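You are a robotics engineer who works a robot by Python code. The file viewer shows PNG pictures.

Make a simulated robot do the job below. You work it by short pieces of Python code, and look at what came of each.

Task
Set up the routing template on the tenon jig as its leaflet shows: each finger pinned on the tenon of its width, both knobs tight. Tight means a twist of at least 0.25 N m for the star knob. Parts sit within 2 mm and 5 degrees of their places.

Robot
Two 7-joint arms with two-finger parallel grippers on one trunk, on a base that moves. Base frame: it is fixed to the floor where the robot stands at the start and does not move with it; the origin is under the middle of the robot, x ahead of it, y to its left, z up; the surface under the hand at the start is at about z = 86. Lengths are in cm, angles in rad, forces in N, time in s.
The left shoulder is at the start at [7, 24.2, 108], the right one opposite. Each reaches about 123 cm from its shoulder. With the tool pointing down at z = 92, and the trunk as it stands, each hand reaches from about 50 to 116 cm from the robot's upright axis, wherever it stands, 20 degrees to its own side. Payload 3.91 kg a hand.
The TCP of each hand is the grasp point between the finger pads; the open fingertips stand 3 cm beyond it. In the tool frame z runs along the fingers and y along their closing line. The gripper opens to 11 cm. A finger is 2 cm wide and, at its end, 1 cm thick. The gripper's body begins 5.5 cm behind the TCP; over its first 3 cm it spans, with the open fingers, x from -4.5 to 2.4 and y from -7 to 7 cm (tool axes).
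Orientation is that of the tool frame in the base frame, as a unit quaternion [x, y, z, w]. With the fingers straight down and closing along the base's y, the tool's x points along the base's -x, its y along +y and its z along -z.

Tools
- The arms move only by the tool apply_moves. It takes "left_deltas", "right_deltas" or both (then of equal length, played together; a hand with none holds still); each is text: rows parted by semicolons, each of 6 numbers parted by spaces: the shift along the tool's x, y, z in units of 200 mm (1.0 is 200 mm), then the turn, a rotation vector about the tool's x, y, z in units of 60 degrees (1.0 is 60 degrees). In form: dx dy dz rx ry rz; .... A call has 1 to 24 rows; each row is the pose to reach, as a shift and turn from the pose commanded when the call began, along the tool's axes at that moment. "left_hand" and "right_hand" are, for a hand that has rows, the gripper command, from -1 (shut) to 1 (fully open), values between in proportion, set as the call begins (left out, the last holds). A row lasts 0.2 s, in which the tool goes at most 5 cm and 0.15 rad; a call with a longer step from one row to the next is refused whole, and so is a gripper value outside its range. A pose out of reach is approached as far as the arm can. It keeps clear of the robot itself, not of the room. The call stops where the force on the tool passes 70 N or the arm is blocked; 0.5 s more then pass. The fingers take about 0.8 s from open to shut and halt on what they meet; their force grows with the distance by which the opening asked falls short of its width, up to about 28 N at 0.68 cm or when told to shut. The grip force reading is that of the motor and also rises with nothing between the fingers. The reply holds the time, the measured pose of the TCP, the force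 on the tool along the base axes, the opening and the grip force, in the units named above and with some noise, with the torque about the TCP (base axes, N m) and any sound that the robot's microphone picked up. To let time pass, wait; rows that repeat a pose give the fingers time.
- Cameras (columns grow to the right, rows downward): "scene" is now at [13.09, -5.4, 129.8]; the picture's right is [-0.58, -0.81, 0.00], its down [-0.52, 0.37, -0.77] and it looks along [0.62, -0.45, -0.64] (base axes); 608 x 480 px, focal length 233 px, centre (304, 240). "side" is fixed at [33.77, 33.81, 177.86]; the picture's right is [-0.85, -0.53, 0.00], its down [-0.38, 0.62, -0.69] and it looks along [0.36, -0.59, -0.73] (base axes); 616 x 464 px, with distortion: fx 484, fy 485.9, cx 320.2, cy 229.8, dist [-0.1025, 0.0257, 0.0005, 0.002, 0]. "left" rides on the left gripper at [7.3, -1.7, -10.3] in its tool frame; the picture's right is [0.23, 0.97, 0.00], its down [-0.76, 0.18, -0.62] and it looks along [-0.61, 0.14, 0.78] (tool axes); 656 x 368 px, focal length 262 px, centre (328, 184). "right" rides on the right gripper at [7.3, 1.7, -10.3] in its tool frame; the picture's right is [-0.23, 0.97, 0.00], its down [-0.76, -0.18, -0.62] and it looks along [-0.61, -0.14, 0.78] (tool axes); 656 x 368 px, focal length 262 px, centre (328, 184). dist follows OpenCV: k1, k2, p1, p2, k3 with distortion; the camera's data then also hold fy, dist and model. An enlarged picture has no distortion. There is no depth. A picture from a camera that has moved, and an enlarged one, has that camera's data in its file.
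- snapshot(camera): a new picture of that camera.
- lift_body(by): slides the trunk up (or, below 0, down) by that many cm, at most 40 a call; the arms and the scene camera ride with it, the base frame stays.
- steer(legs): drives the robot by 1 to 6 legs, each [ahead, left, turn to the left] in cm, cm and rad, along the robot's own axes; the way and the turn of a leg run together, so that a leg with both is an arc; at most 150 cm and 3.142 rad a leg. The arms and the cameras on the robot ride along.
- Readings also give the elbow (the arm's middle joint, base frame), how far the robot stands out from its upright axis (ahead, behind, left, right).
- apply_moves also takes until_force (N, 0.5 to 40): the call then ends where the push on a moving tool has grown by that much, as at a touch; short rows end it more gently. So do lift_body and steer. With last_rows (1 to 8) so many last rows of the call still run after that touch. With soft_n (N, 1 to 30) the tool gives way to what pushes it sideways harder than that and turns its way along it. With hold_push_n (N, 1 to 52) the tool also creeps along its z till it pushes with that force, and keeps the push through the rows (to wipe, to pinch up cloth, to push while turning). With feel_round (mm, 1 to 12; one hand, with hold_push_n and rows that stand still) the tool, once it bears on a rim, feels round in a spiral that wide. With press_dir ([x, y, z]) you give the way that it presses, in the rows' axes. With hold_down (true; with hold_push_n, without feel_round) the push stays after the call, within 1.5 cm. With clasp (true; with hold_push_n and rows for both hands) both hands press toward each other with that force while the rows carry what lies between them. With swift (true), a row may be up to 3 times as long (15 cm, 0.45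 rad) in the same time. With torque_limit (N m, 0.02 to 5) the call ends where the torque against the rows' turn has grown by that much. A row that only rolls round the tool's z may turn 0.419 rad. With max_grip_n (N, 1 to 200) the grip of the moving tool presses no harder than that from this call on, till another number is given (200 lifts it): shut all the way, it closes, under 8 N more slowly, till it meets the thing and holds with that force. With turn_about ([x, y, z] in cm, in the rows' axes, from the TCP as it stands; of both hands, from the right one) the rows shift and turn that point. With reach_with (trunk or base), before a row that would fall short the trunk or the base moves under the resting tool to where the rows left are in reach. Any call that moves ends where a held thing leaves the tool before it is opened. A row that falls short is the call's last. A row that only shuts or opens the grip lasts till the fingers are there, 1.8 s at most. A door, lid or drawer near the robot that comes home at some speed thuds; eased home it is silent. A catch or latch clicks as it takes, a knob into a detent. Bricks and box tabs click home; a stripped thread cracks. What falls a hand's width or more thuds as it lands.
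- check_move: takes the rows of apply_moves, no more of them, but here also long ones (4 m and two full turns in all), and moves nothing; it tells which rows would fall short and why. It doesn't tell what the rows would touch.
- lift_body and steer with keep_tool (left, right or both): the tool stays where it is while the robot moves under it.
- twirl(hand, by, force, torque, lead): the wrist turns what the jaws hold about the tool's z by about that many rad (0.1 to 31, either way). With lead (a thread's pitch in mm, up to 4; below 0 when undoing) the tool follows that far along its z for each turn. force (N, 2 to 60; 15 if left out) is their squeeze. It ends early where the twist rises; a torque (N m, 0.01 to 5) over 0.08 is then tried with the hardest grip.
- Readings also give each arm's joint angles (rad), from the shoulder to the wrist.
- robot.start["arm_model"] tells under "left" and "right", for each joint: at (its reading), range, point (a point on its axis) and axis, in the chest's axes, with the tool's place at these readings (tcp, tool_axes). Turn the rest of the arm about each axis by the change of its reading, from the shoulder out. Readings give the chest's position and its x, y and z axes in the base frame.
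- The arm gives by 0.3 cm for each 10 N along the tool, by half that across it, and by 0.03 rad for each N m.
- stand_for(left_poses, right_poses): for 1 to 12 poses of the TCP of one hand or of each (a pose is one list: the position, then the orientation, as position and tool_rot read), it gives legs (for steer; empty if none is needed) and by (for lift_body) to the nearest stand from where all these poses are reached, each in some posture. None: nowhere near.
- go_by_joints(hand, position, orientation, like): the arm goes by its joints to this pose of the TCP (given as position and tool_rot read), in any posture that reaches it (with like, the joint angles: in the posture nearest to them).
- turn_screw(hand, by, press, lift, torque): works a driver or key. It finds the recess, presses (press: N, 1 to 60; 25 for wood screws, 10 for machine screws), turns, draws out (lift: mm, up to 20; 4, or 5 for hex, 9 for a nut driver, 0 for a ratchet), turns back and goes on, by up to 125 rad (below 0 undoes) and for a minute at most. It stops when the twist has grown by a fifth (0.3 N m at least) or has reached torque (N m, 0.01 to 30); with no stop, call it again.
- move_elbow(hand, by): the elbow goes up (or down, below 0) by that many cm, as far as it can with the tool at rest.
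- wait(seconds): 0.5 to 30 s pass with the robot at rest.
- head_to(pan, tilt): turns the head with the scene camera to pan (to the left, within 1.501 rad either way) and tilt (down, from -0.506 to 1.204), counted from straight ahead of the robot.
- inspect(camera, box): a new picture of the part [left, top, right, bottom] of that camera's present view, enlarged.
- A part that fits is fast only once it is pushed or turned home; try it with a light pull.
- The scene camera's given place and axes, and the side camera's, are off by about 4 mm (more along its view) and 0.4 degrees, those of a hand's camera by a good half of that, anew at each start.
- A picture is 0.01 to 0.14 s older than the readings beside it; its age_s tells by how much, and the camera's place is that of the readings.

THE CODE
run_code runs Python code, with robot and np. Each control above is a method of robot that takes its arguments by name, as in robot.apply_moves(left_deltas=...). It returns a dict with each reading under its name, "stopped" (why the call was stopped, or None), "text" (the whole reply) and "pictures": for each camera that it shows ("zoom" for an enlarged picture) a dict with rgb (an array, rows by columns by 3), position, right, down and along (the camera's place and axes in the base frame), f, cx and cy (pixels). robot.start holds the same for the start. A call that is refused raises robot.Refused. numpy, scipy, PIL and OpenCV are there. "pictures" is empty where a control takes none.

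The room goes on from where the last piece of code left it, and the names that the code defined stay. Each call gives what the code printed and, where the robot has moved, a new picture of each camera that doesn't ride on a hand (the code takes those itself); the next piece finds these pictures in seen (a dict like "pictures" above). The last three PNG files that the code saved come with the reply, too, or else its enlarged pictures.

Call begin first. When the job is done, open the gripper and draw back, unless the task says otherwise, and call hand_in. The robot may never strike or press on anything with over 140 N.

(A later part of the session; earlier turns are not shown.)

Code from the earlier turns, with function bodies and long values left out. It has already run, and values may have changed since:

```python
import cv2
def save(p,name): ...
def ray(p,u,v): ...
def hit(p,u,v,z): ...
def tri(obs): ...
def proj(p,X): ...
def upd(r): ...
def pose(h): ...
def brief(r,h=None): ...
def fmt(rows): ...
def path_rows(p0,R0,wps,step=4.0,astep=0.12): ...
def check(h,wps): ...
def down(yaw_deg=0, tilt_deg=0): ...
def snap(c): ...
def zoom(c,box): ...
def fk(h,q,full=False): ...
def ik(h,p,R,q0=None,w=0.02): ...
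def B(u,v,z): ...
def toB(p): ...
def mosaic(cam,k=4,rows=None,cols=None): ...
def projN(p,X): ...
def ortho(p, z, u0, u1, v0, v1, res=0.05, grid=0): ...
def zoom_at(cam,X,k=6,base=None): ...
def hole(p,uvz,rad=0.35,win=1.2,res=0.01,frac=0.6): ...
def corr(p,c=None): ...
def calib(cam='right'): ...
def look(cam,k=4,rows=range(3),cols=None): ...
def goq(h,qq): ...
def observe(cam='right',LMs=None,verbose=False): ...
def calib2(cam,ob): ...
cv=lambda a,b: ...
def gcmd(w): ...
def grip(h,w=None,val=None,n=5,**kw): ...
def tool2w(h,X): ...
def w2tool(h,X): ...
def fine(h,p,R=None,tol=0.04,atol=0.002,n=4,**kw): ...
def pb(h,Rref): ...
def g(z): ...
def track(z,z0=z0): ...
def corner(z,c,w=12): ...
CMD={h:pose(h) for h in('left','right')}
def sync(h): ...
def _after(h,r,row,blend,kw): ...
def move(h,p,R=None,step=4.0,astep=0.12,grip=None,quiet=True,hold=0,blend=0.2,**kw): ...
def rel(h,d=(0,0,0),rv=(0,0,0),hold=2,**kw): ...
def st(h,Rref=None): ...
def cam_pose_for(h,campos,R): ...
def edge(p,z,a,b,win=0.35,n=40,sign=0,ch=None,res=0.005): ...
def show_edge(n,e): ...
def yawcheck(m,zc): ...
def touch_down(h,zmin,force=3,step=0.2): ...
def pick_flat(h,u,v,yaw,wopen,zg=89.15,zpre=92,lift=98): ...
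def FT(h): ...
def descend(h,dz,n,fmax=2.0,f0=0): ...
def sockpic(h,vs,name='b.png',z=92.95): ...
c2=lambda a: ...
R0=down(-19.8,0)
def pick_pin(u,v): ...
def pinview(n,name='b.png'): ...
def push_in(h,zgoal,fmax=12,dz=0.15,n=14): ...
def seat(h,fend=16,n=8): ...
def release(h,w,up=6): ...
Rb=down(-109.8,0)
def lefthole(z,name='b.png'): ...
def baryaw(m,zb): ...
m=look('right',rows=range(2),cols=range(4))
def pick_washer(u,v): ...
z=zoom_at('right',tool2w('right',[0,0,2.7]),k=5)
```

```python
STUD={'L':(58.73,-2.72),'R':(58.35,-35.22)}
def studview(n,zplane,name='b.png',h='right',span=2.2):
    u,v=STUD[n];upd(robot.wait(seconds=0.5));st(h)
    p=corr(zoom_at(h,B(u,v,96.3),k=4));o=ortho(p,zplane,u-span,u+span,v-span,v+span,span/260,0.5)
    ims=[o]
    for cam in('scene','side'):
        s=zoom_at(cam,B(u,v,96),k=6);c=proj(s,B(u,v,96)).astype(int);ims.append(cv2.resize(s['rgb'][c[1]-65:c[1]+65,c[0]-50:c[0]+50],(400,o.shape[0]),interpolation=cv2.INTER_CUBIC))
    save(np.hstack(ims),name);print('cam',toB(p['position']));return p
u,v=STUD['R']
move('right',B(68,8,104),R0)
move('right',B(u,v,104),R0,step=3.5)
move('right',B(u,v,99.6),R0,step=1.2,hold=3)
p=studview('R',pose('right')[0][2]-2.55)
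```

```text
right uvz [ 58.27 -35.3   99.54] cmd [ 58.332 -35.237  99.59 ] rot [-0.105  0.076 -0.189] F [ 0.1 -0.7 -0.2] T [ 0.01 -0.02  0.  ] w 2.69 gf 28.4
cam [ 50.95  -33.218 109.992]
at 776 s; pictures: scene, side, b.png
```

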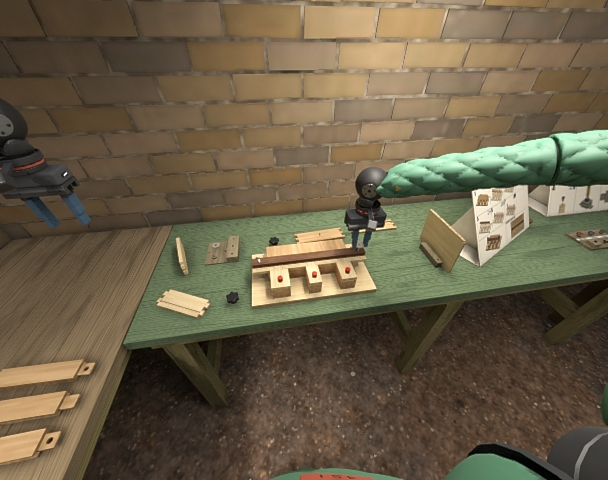

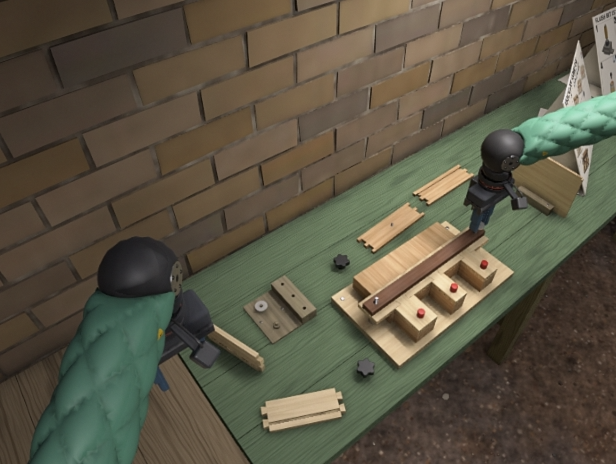

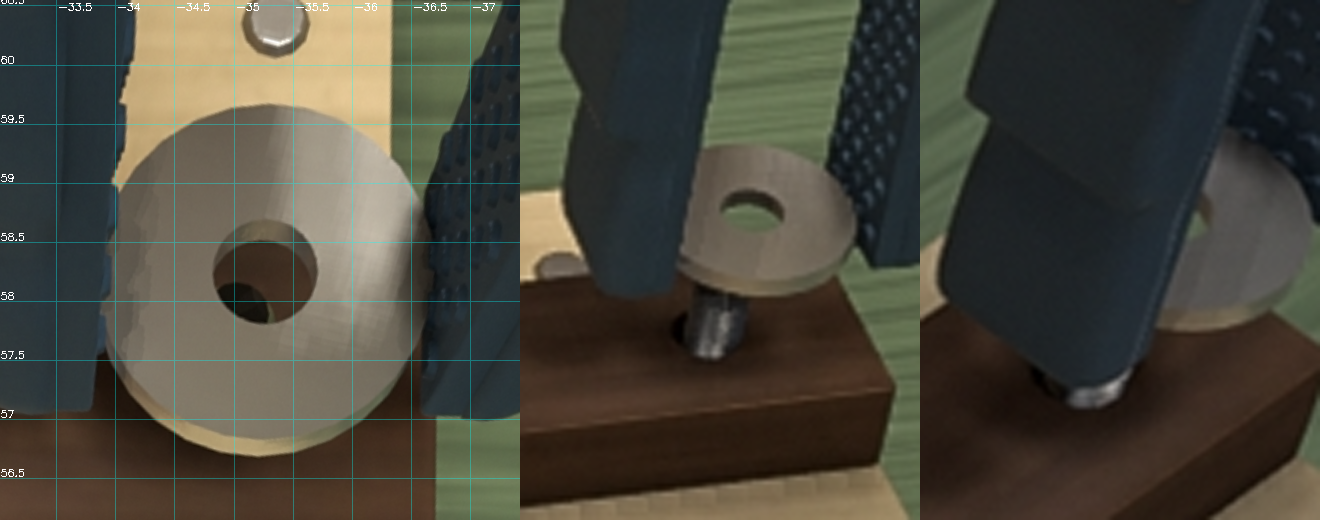

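```python
rel('right',(0.1,0.08,-0.5),hold=4)
p=studview('R',pose('right')[0][2]-2.55)
```

```text
right uvz [ 58.192 -35.105  99.08 ] cmd [ 58.432 -35.157  99.09 ] rot [-0.105  0.076 -0.189] F [-0.6 -0.  -0.6] T [ 0.01 -0.02  0.01] w 2.69 gf 28.0
cam [ 51.072 -33.324 109.492]
at 778 s; pictures: scene, side, b.png
```

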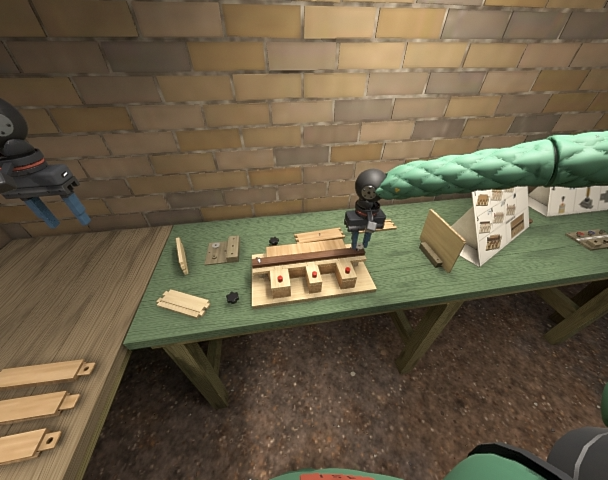

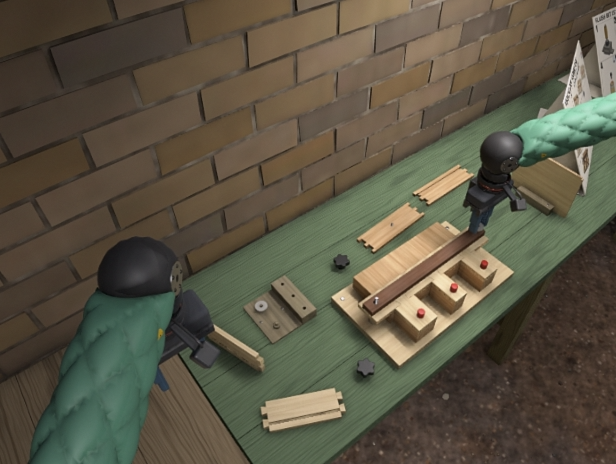

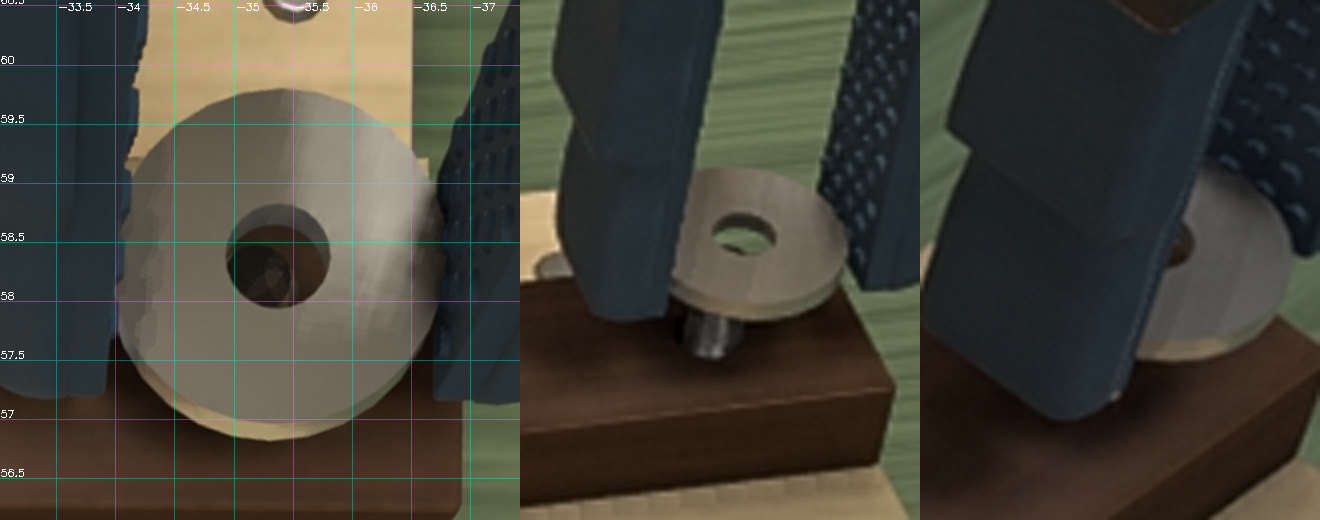

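```python
rel('right',(0.06,0.08,-0.2),hold=4)
p=studview('R',pose('right')[0][2]-2.55)
```

```text
right uvz [ 58.492 -35.086  98.97 ] cmd [ 58.492 -35.077  98.89 ] rot [-0.105  0.076 -0.189] F [-1.   0.5 -0.4] T [ 0.01  0.   -0.02] w 2.69 gf 28.3
cam [ 51.226 -33.069 109.342]
at 779 s; pictures: scene, side, b.png
```

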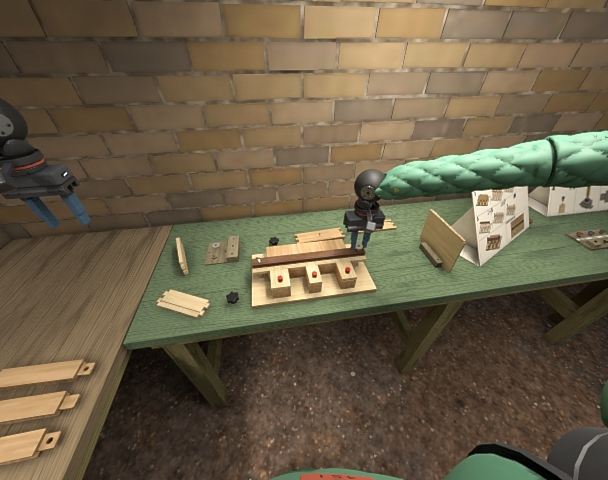

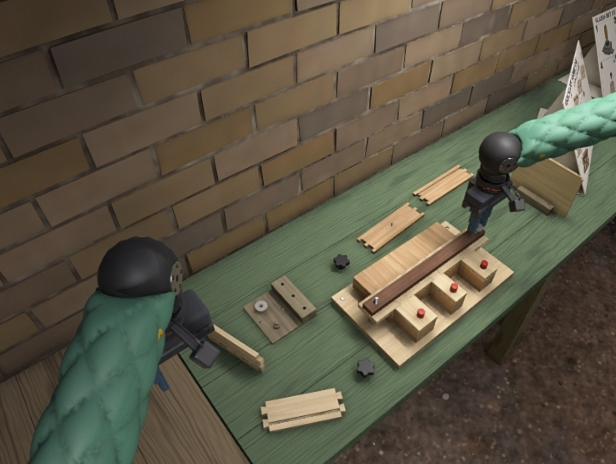

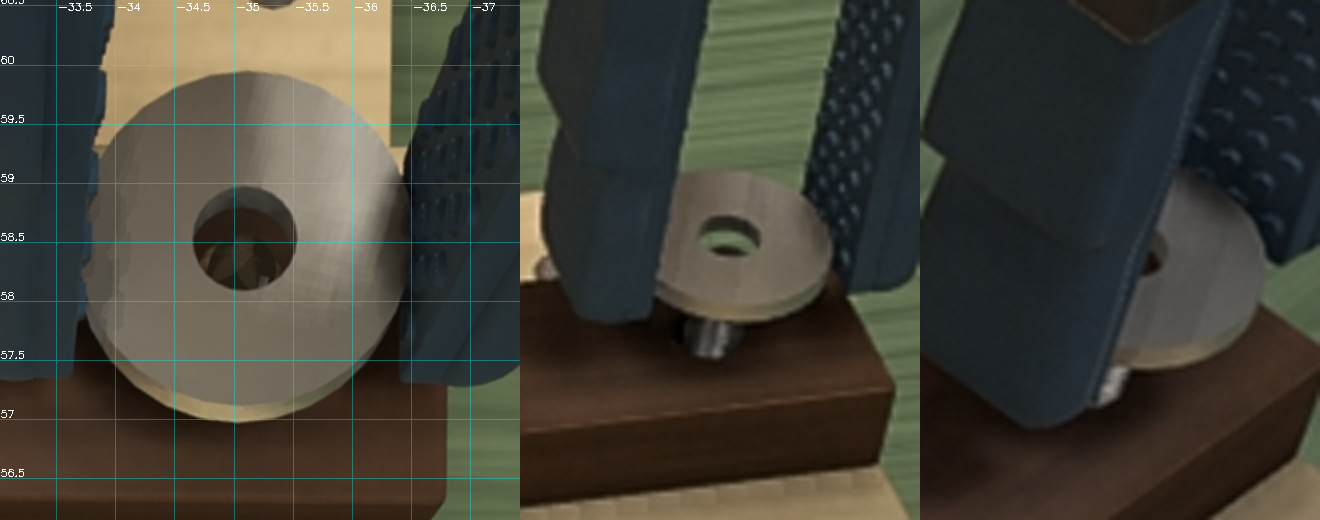

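```python
rel('right',(-0.03,-0.04,-0.15),hold=4);st('right')
descend('right',0.15,3,fmax=2)
p=studview('R',pose('right')[0][2]-2.55)
```

```text
right uvz [ 58.444 -35.039  98.79 ] cmd [ 58.462 -35.117  98.74 ] rot [-0.105  0.076 -0.189] F [-0.9 -0.   0.3] T [-0.    0.03 -0.04] w 2.69 gf 28.0
right uvz [ 58.429 -35.118  98.63 ] cmd [ 58.462 -35.117  98.59 ] rot [-0.105  0.076 -0.189] F [-1.1 -0.5  0.6] T [-0.03 -0.   -0.02] w 2.69 gf 28.0
right uvz [ 58.391 -35.131  98.38 ] cmd [ 58.462 -35.117  98.44 ] rot [-0.105  0.076 -0.189] F [-0.1 -0.  -0.6] T [-0.01 -0.03 -0.03] w 2.69 gf 27.2
right uvz [ 58.48  -35.111  98.41 ] cmd [ 58.462 -35.117  98.29 ] rot [-0.105  0.076 -0.189] F [-1.1 -1.1 -0.6] T [-0.02  0.02 -0.02] w 2.69 gf 28.0
right uvz [ 58.48  -35.111  98.41 ] cmd [ 58.462 -35.117  98.29 ] rot [-0.105  0.076 -0.189] F [ 0.3 -0.4 -0.1] T [ 0.02  0.03 -0.03] w 2.69 gf 28.7
cam [ 51.275 -33.148 108.582]
at 784 s; pictures: scene, side, b.png
```

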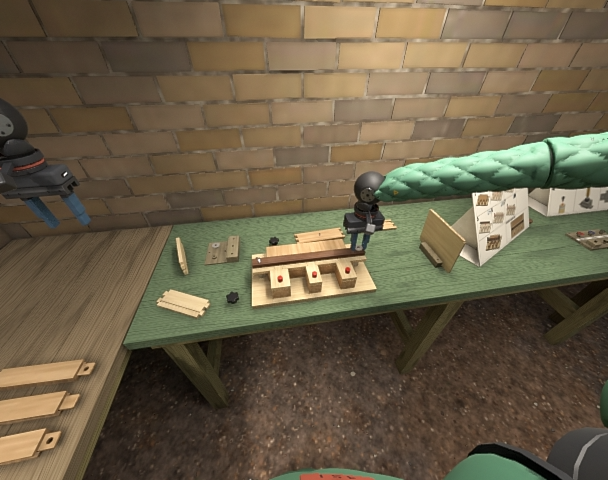

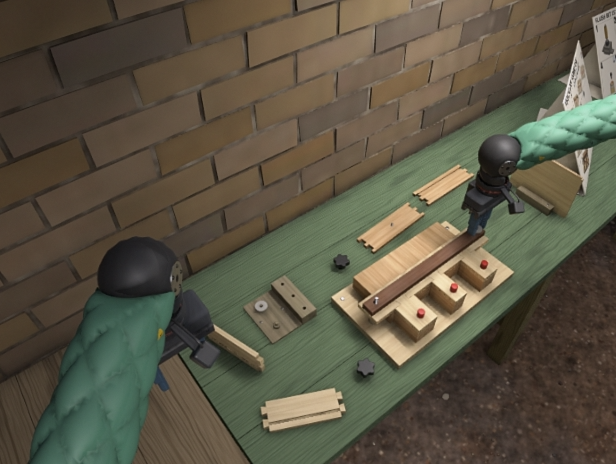

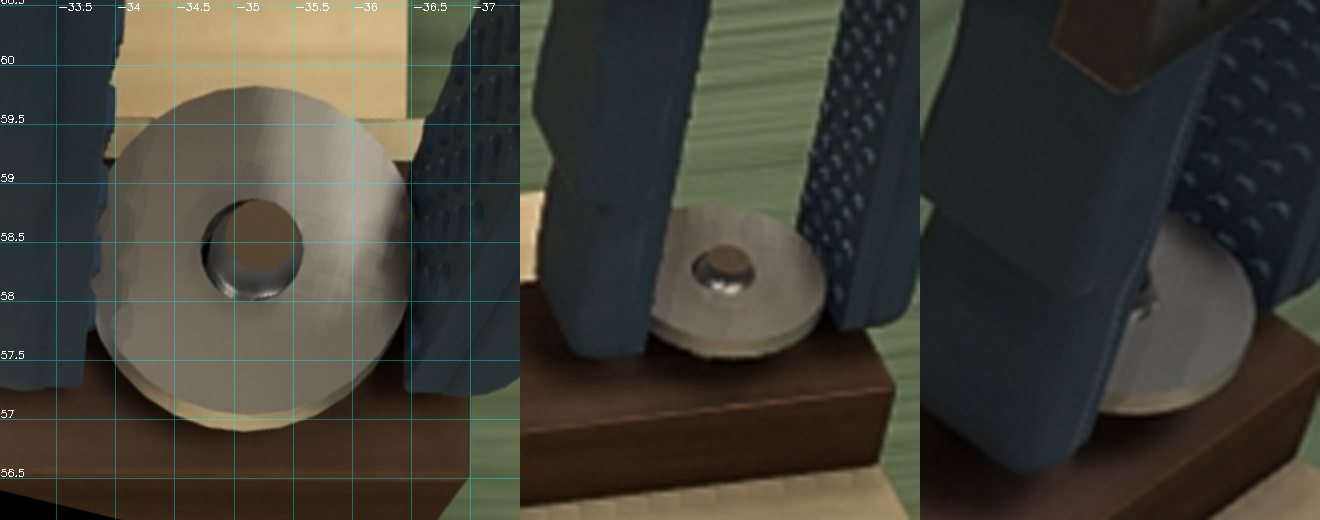

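```python
descend('right',0.17,7,fmax=2)
print('R stud cmd',toB(CMD['right'][0]))
release('right',4.0)
save(zoom_at('scene',B(58.4,-35.2,95),k=6),'a.png')
move('right',B(70,8,104),R0)
ok=pick_washer(77.5,14.07)
if ok:
    u,v=STUD['L']
    move('right',B(72,10,103),R0)
    move('right',B(u+0.08,v+0.1,103),R0,step=3.5)
    move('right',B(u+0.08,v+0.1,99.2),R0,step=1.2,hold=3)
    p=studview('L',pose('right')[0][2]-2.55)
```

```text
right uvz [ 58.482 -35.057  98.09 ] cmd [ 58.462 -35.117  98.12 ] rot [-0.105  0.076 -0.189] F [-0.1  0.8  0.6] T [ 0.01 -0.03 -0.03] w 2.69 gf 28.1
right uvz [ 58.46  -35.054  97.99 ] cmd [ 58.462 -35.117  97.95 ] rot [-0.105  0.076 -0.189] F [-0.7  0.6 -0.5] T [-0.02 -0.01 -0.02] w 2.69 gf 28.3
right uvz [ 58.436 -35.137  97.81 ] cmd [ 58.462 -35.117  97.78 ] rot [-0.105  0.076 -0.189] F [ 0.6 -1.3 -0.3] T [-0.01 -0.    0.03] w 2.69 gf 28.3
right uvz [ 58.514 -35.088  97.63 ] cmd [ 58.462 -35.117  97.61 ] rot [-0.105  0.076 -0.189] F [ 0.9  0.3 -0.3] T [ 0.01  0.   -0.01] w 2.69 gf 28.4
right uvz [ 58.391 -35.131  97.57 ] cmd [ 58.462 -35.117  97.44 ] rot [ 0.026 -0.019 -0.189] F [ 0.2 -1.7  3.7] T [ 0.04 -0.06  0.03] w 2.69 gf 28.2
R stud cmd [ 58.462 -35.117  97.44 ]
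right uvz [ 58.414 -35.134  97.57 ] cmd [ 58.462 -35.117  97.521] rot [ 0.026 -0.019  0.263] F [-0.  -0.5  2.3] T [ 0.02 -0.    0.03] w 3.98 gf 0.0
right uvz [77.48 14.2  91.56] cmd [77.496 14.096 91.512] rot [ 0.12  -0.166  0.082] F [0.3 0.1 0. ] T [-0.02 -0.01  0.  ] w 3.98 gf 0.1
touch right uvz [77.546 14.223 89.59 ] cmd [77.496 14.096 89.59 ] rot [ 0.007 -0.185  0.082] F [ 0.3  0.2 -0.1] T [-0.03  0.01 -0.03] w 3.98 gf 0.1
right uvz [77.63  14.104 90.14 ] cmd [77.5  14.07 90.01] rot [ 0.15  -0.208  0.103] F [-0.6 -0.2  0.8] T [-0.01  0.03 -0.02] w 3.98 gf 0.0
right uvz [77.62  14.101 90.17 ] cmd [77.5  14.07 90.01] rot [ 0.    -0.     0.103] F [ 0.2 -1.3 -0.2] T [ 0.01  0.01 -0.02] w 2.7 gf 28.1
right uvz [77.492 14.014 90.73 ] cmd [77.5  14.07 90.61] rot [ 0.019 -0.113  0.103] F [-0.3  0.1 -0.1] T [-0.    0.01  0.  ] w 2.7 gf 28.3
right uvz [77.515 14.16  91.28 ] cmd [77.5  14.07 91.21] rot [ 0.    -0.     0.103] F [-0.3  0.3  0.1] T [ 0.01 -0.02  0.  ] w 2.7 gf 28.4
right uvz [58.814 -2.624 99.18 ] cmd [58.806 -2.62  99.196] rot [ 0.015 -0.09   0.082] F [-0.3 -0.2 -0.6] T [ 0.03 -0.01 -0.02] w 2.7 gf 28.4
cam [ 51.567  -0.664 109.633]
at 816 s; pictures: scene, side, a.png, b.png
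```

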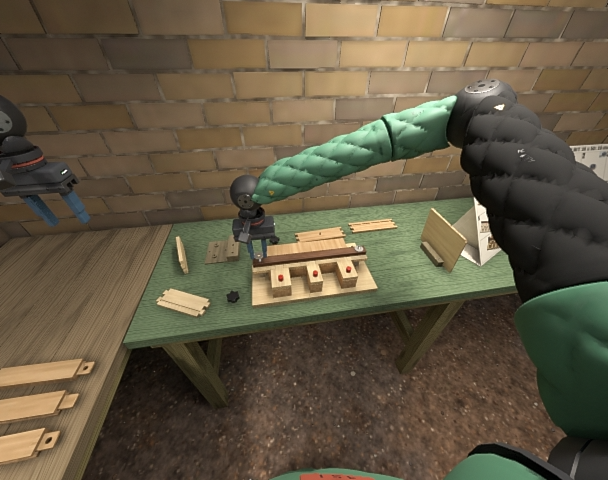

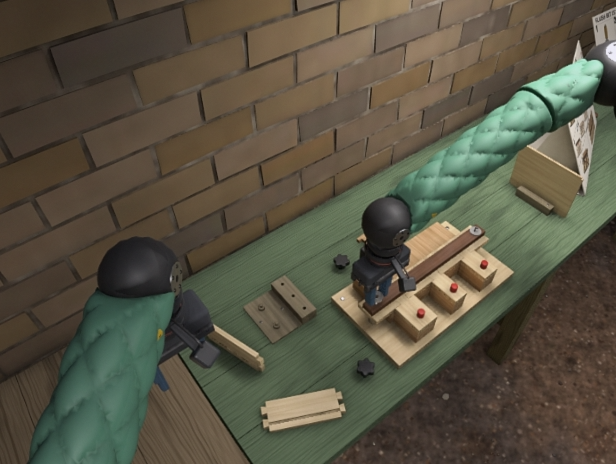

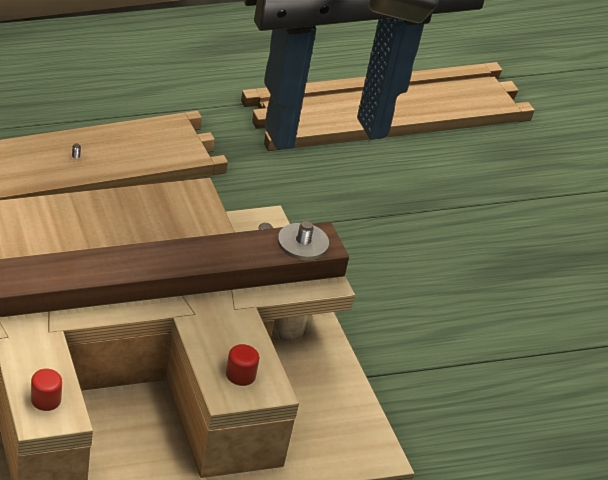

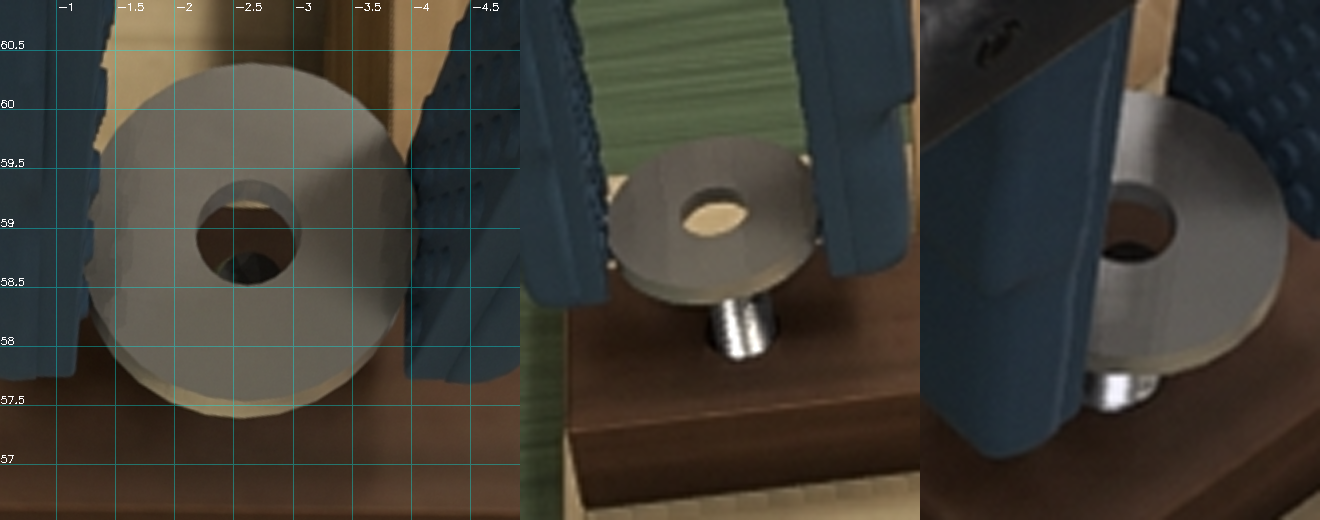

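```python
rel('right',(-0.11,-0.06,-0.3),hold=4)
p=studview('L',pose('right')[0][2]-2.55)
```

```text
right uvz [58.6   -2.646 99.15 ] cmd [58.696 -2.68  98.896] rot [ 0.015 -0.09   0.082] F [-0.2 -0.3  0.1] T [0.01 0.01 0.  ] w 2.7 gf 27.9
cam [ 51.377  -0.635 109.383]
at 817 s; pictures: scene, side, b.png
```

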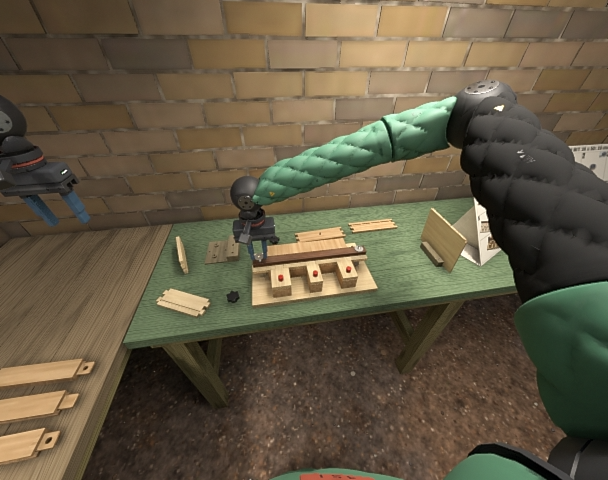

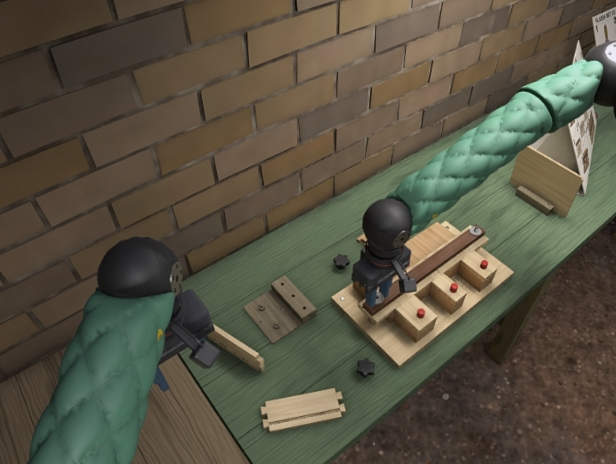

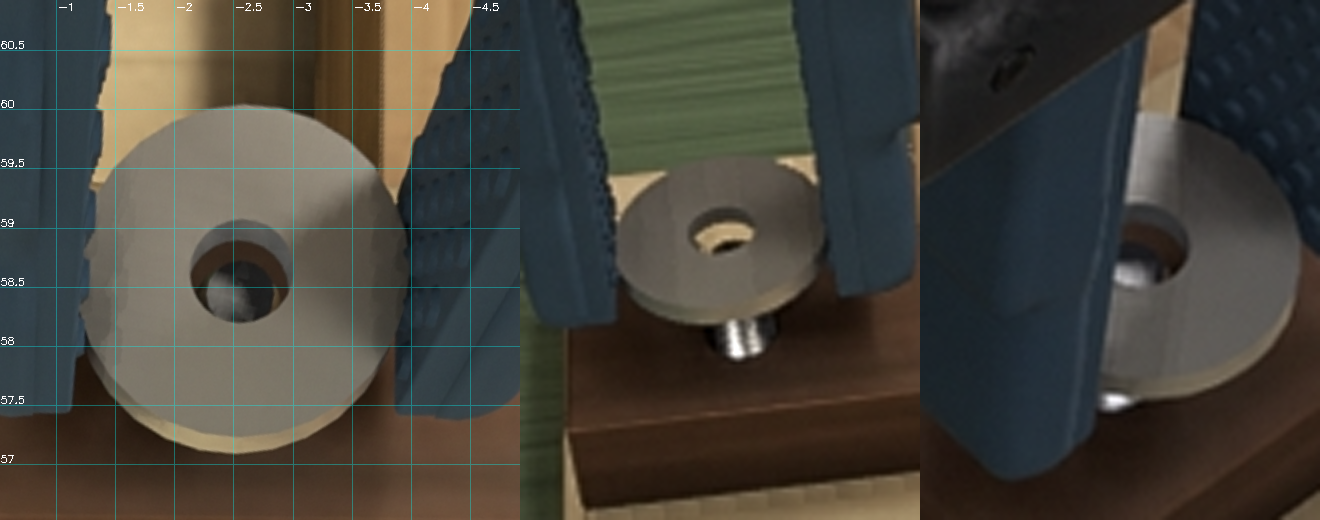

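```python
rel('right',(0.02,-0.03,-0.15),hold=4);st('right')
descend('right',0.15,3,fmax=2)
p=studview('L',pose('right')[0][2]-2.55)
```

```text
right uvz [58.616 -2.725 98.93 ] cmd [58.716 -2.71  98.746] rot [ 0.015 -0.09   0.082] F [ 0.1  0.  -0.7] T [-0.01 -0.01 -0.03] w 2.7 gf 28.2
right uvz [58.731 -2.748 98.71 ] cmd [58.716 -2.71  98.596] rot [ 0.033 -0.204  0.082] F [ 0.8 -0.8  2.6] T [-0.03 -0.04 -0.03] w 2.7 gf 28.0
right uvz [58.743 -2.754 98.71 ] cmd [58.716 -2.71  98.596] rot [ 0.033 -0.204  0.082] F [ 0.8 -0.6  2.4] T [-0.03 -0.04 -0.03] w 2.7 gf 27.9
cam [ 51.463  -0.7   109.133]
at 820 s; pictures: scene, side, b.png
```

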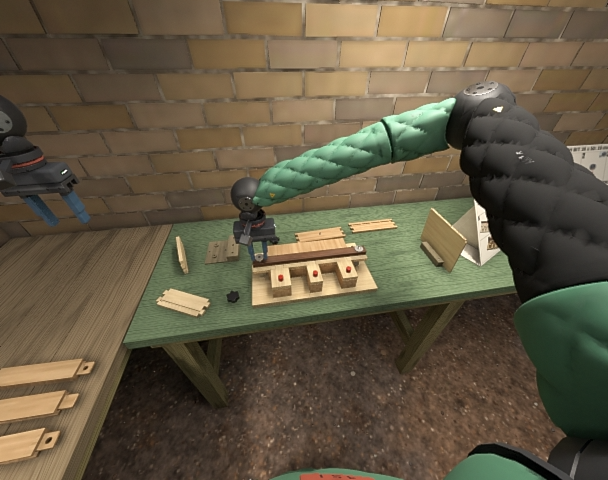

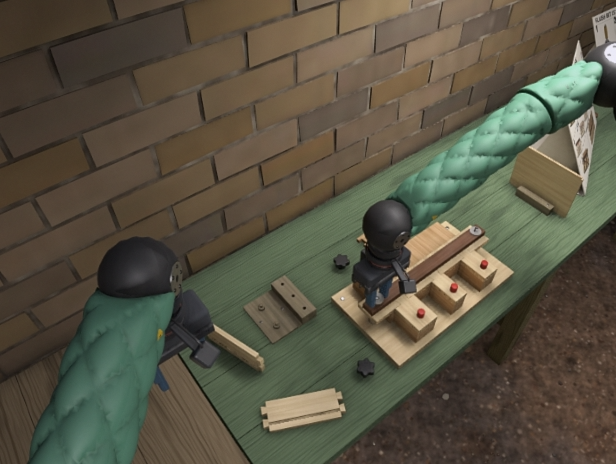

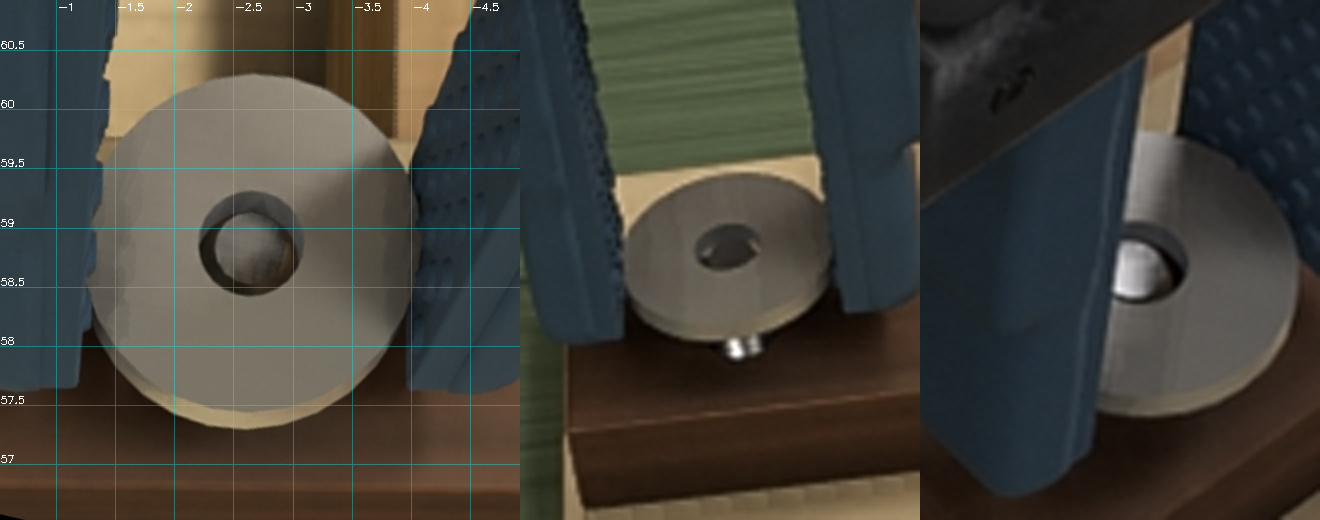

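```python
rel('right',(0.05,-0.02,0),hold=4);st('right')
descend('right',0.17,9,fmax=3.5)
print('L stud cmd',toB(CMD['right'][0]))
p=studview('L',pose('right')[0][2]-2.55)
if pose('right')[0][2]<97.75:
    release('right',4.0)
    move('right',B(54,5,104),R0,grip=gcmd(6.5),hold=2)
    mK1=look('right',rows=range(2),cols=[1,2])
    save(ortho(mK1,88.4,46,57,1,12,0.02,1),'a.png')
    save(zoom_at('scene',B(54,2,91),k=6),'c.png')
```

```text
right uvz [58.762 -2.748 98.69 ] cmd [58.766 -2.73  98.596] rot [ 0.015 -0.09   0.082] F [ 0.5 -1.1  2.1] T [-0.02 -0.03 -0.04] w 2.7 gf 28.2
right uvz [58.695 -2.676 98.48 ] cmd [58.766 -2.73  98.426] rot [ 0.015 -0.09   0.082] F [-0.1 -0.6 -0.5] T [0. 0. 0.] w 2.7 gf 28.4
right uvz [58.664 -2.708 98.31 ] cmd [58.766 -2.73  98.256] rot [ 0.015 -0.09   0.082] F [-0.7 -0.8 -0.2] T [-0.   -0.02 -0.01] w 2.7 gf 28.1
right uvz [58.815 -2.687 97.99 ] cmd [58.766 -2.73  98.086] rot [ 0.015 -0.09   0.082] F [ 1.4 -0.8 -0.7] T [ 0.01 -0.02  0.  ] w 2.7 gf 27.6
right uvz [58.85  -2.665 98.   ] cmd [58.766 -2.73  97.916] rot [ 0.015 -0.09   0.082] F [ 0.2 -0.8 -0.5] T [-0.05  0.02  0.03] w 2.7 gf 27.6
right uvz [58.755 -2.666 97.88 ] cmd [58.766 -2.73  97.746] rot [ 0.015 -0.09   0.082] F [ 0.2 -1.   0.5] T [-0.03 -0.    0.01] w 2.7 gf 28.0
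right uvz [58.745 -2.669 97.77 ] cmd [58.766 -2.73  97.576] rot [ 0.015 -0.09   0.082] F [ 1.3 -0.4  0.2] T [-0.02 -0.01  0.02] w 2.7 gf 28.5
right uvz [58.753 -2.783 97.58 ] cmd [58.766 -2.73  97.406] rot [-0.004  0.023  0.082] F [ 0.6 -0.3  3.5] T [-0.    0.03  0.02] w 2.7 gf 27.7
right uvz [58.753 -2.783 97.58 ] cmd [58.766 -2.73  97.236] rot [-0.004  0.023  0.082] F [-1.4 -1.5  8.1] T [-0.02  0.05  0.02] w 2.7 gf 27.9
L stud cmd [58.766 -2.73  97.236]
right uvz [58.753 -2.783 97.58 ] cmd [58.766 -2.73  97.236] rot [-0.004  0.023  0.082] F [-1.6 -2.9  9. ] T [0.01 0.08 0.01] w 2.7 gf 27.8
cam [ 51.449  -0.811 107.932]
right uvz [58.747 -2.764 97.59 ] cmd [58.766 -2.73  97.476] rot [-0.135  0.117  0.195] F [ 0.1  0.3 -0.5] T [-0.01  0.02  0.01] w 4.01 gf 0.2
at 837 s; pictures: scene, side, b.png, a.png, c.png
```

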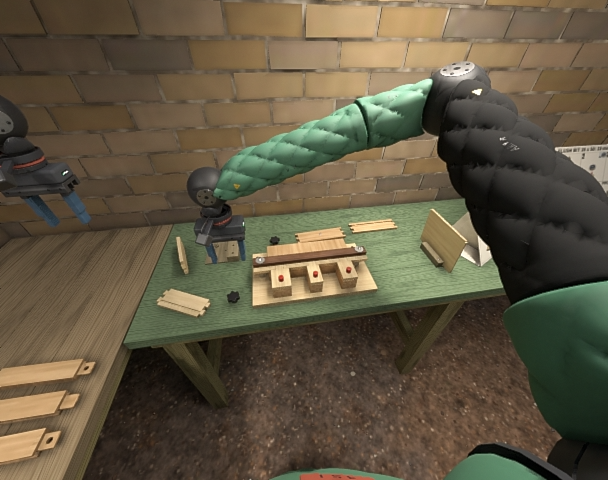

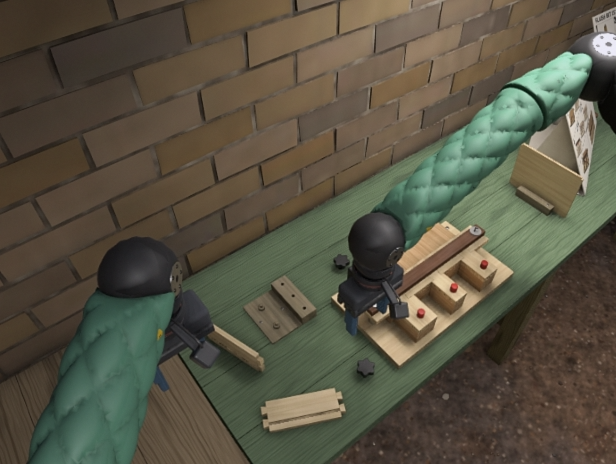

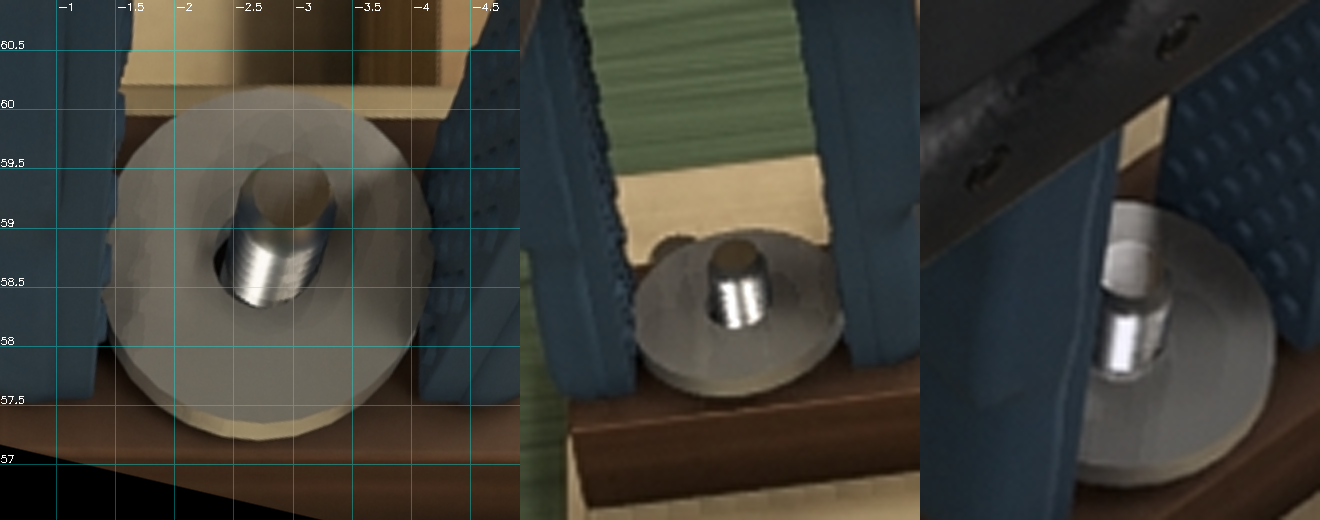

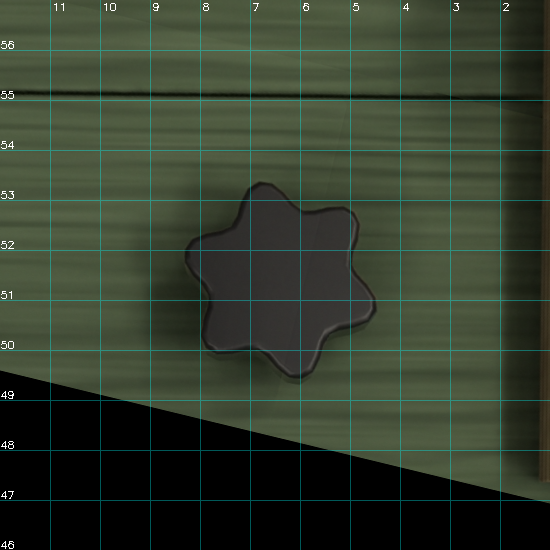

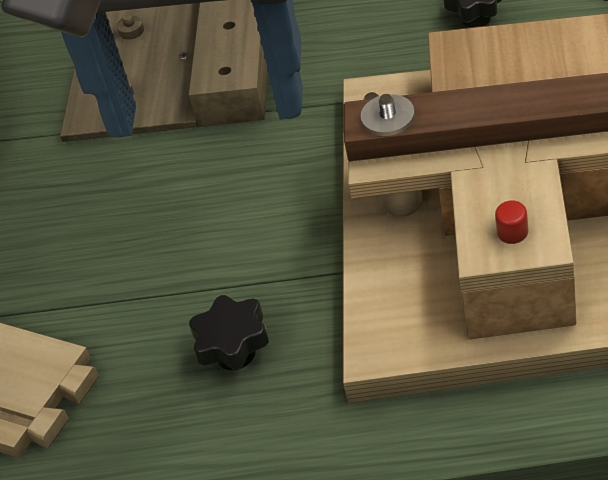

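```python
def pick_knob(u,v,yaw):
    R=down(yaw,0)
    move('right',B(u,v,100),R,grip=gcmd(5.4))
    move('right',B(u,v,92.6),R,step=2,hold=3);st('right')
    r=touch_down('right',89.6)
    if r['stopped']: print('odd');return False
    move('right',B(u,v,89.6),R,hold=3,blend=0);st('right')
    grip('right',w=4.0,n=3);grip('right',val=-1,n=6);upd(robot.wait(seconds=0.5));st('right')
    rel('right',(0,0,1.5),step=0.5)
    move('right',B(u,v,97),R,step=2,hold=2);st('right')
    return True
pick_knob(51.38,6.35,-5.9)
upd(robot.wait(seconds=0.5))
p=corr(zoom_at('right',tool2w('right',[0,0,1.5]),k=4));t=toB(pose('right')[0]);print(t)
save(ortho(p,t[2]-1.2,t[0]-3,t[0]+3,t[1]-3,t[1]+3,0.01,1),'b.png')
save(zoom_at('scene',tool2w('right',[0,0,3.5]),k=6),'a.png')
```

```text
right uvz [51.421  6.566 92.63 ] cmd [51.388  6.393 92.606] rot [-0.051  0.176 -0.047] F [-0.1  0.7 -0.7] T [-0.01 -0.    0.  ] w 5.4 gf 0.1
no touch right uvz [51.496  6.38  89.68 ] cmd [51.388  6.393 89.6  ] rot [-0.051  0.176 -0.047] F [0.1 0.  0.3] T [-0.02 -0.01  0.02] w 5.4 gf 0.0
right uvz [51.493  6.39  89.64 ] cmd [51.38  6.35 89.6 ] rot [-0.064  0.22  -0.059] F [ 0.8  0.4 -0.6] T [-0.01 -0.    0.  ] w 5.4 gf 0.0
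right uvz [51.451  6.418 89.64 ] cmd [51.38  6.35 89.6 ] rot [-0.078 -0.142 -0.059] F [ 0.5 -0.7 -0.5] T [ 0.04  0.01 -0.01] w 3.48 gf 27.9
right uvz [51.471  6.361 97.15 ] cmd [51.398  6.352 97.03 ] rot [-0.     0.    -0.047] F [ 0.2 -0.   0.7] T [-0.    0.01 -0.01] w 3.48 gf 27.7
[51.427  6.335 97.16 ]
at 850 s; pictures: scene, side, b.png, a.png
```

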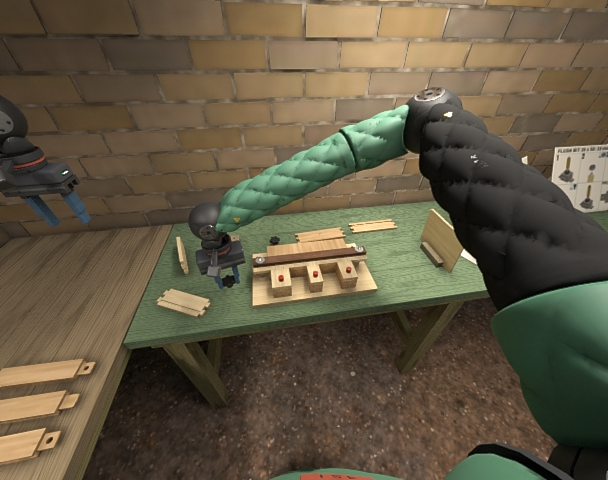

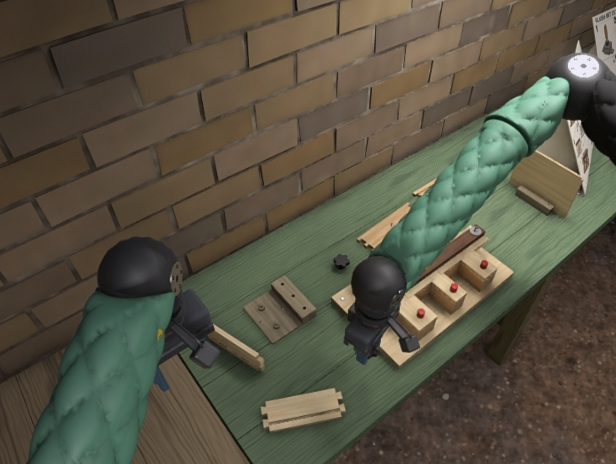

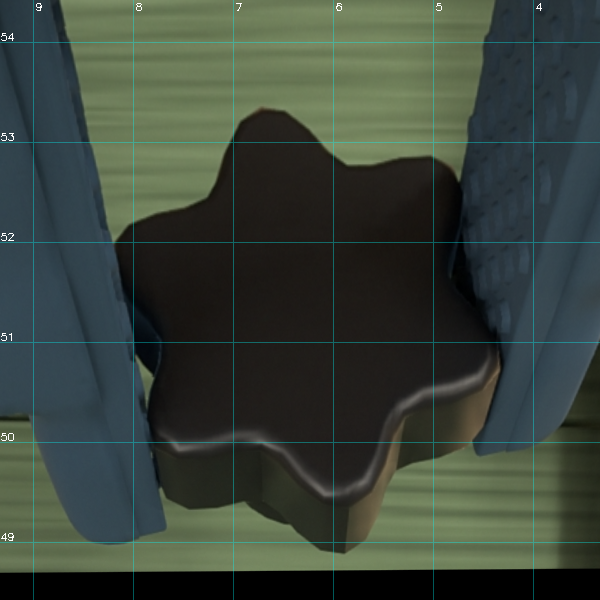

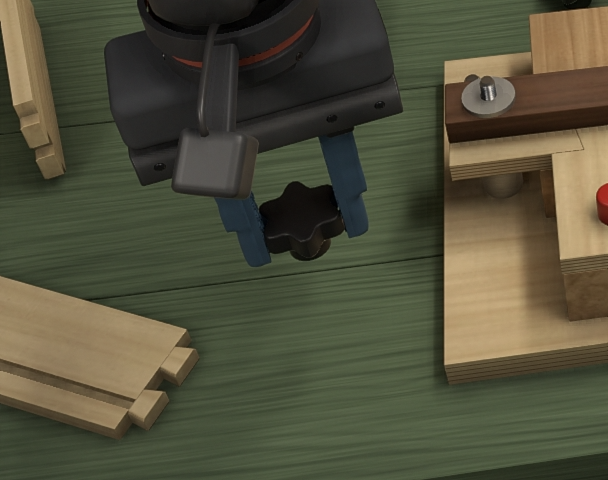

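```python
Rk=down(-5.9,0)
u,v=58.8,-2.68
move('right',B(52,6,104),Rk)
move('right',B(u,v,104),Rk,step=3)
move('right',B(u,v,100.1),Rk,step=1,hold=3)
def knobview(n,name='b.png'):
    u,v=STUD[n];upd(robot.wait(seconds=0.5));st('right');t=toB(pose('right')[0])
    p=corr(zoom_at('right',B(u,v,97),k=3))
    o1=ortho(p,t[2]-1.2,u-2.5,u+2.5,v-2.5,v+2.5,0.01,0.5);o2=ortho(p,94.85,u-2.5,u+2.5,v-2.5,v+2.5,0.01,0.5)
    ims=[]
    for cam in('scene','side'):
        s=zoom_at(cam,B(u,v,96),k=6);c=proj(s,B(u,v,96.5)).astype(int);ims.append(cv2.resize(s['rgb'][c[1]-62:c[1]+63,c[0]-62:c[0]+63],(500,500),interpolation=cv2.INTER_CUBIC))
    im=np.vstack([np.hstack([o1,o2]),np.hstack(ims)]);im=(255*(im/255.)**0.7).astype(np.uint8)
    save(im,name);print('cam',toB(p['position']));return p
p=knobview('L')
```

```text
right uvz [ 58.591  -2.744 100.17 ] cmd [ 58.755  -2.694 100.114] rot [-0.062 -0.114 -0.047] F [-0.4  0.3 -0.4] T [-0.03 -0.01  0.  ] w 3.48 gf 27.8
cam [ 51.076  -2.726 110.413]
at 854 s; pictures: scene, side, b.png
```

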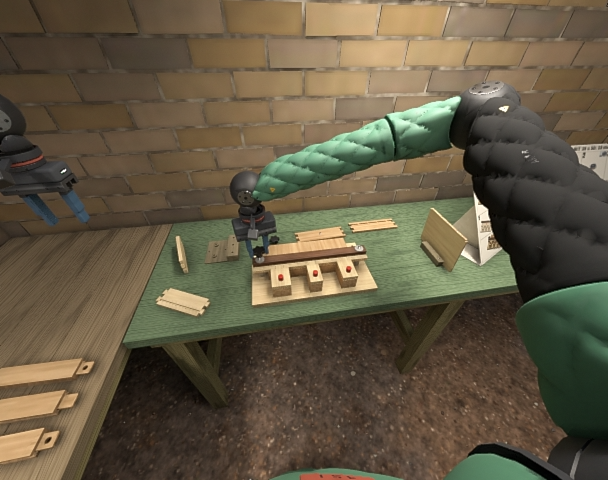

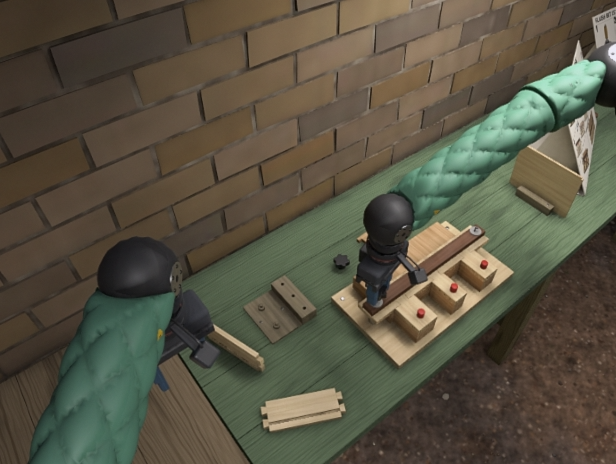

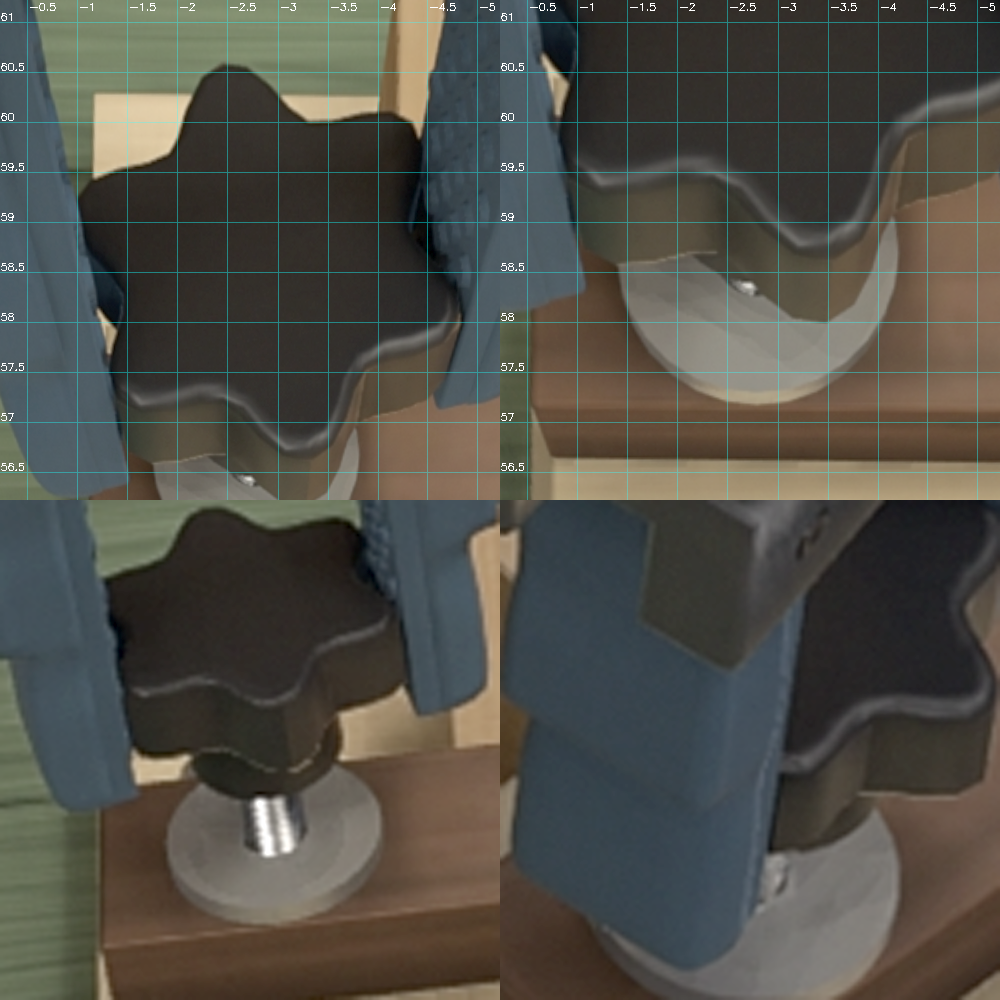

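```python
rel('right',(0.07,0.02,-0.2),hold=4);st('right')
descend('right',0.15,6,fmax=2)
p=knobview('L')
```

```text
right uvz [58.707 -2.862 99.96 ] cmd [58.825 -2.674 99.914] rot [-0.062 -0.114 -0.047] F [-0.3 -0.5  0.1] T [0. 0. 0.] w 3.48 gf 27.9
right uvz [58.723 -2.666 99.71 ] cmd [58.825 -2.674 99.764] rot [-0.062 -0.114 -0.047] F [-0.6  0.1 -1.1] T [-0.01  0.04  0.01] w 3.48 gf 28.2
right uvz [58.768 -2.735 99.69 ] cmd [58.825 -2.674 99.614] rot [-0.062 -0.114 -0.047] F [-0.  -0.2 -1. ] T [ 0.02 -0.03  0.  ] w 3.48 gf 27.8
right uvz [58.728 -2.802 99.4  ] cmd [58.825 -2.674 99.464] rot [-0.062 -0.114 -0.047] F [ 0.5  0.2 -0.1] T [-0.    0.01  0.01] w 3.48 gf 28.2
right uvz [58.795 -2.63  99.29 ] cmd [58.825 -2.674 99.314] rot [ 0.016  0.028 -0.047] F [-1.4  0.3 -0.2] T [-0.04  0.02 -0.05] w 3.48 gf 28.2
right uvz [58.939 -2.739 99.12 ] cmd [58.825 -2.674 99.164] rot [ 0.016  0.028 -0.047] F [-0.9 -0.1  0.4] T [-0.03  0.01 -0.01] w 3.48 gf 28.2
right uvz [58.791 -2.738 98.93 ] cmd [58.825 -2.674 99.014] rot [ 0.016  0.028 -0.047] F [-2.4 -2.1 -0.6] T [ 0.02  0.05 -0.01] w 3.48 gf 28.3
right uvz [58.791 -2.738 98.93 ] cmd [58.825 -2.674 99.014] rot [ 0.016  0.028 -0.047] F [-3.4 -1.3 -1. ] T [-0.01 -0.03  0.03] w 3.48 gf 28.3
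cam [ 51.201  -2.566 109.233]
at 862 s; pictures: scene, side, b.png
```

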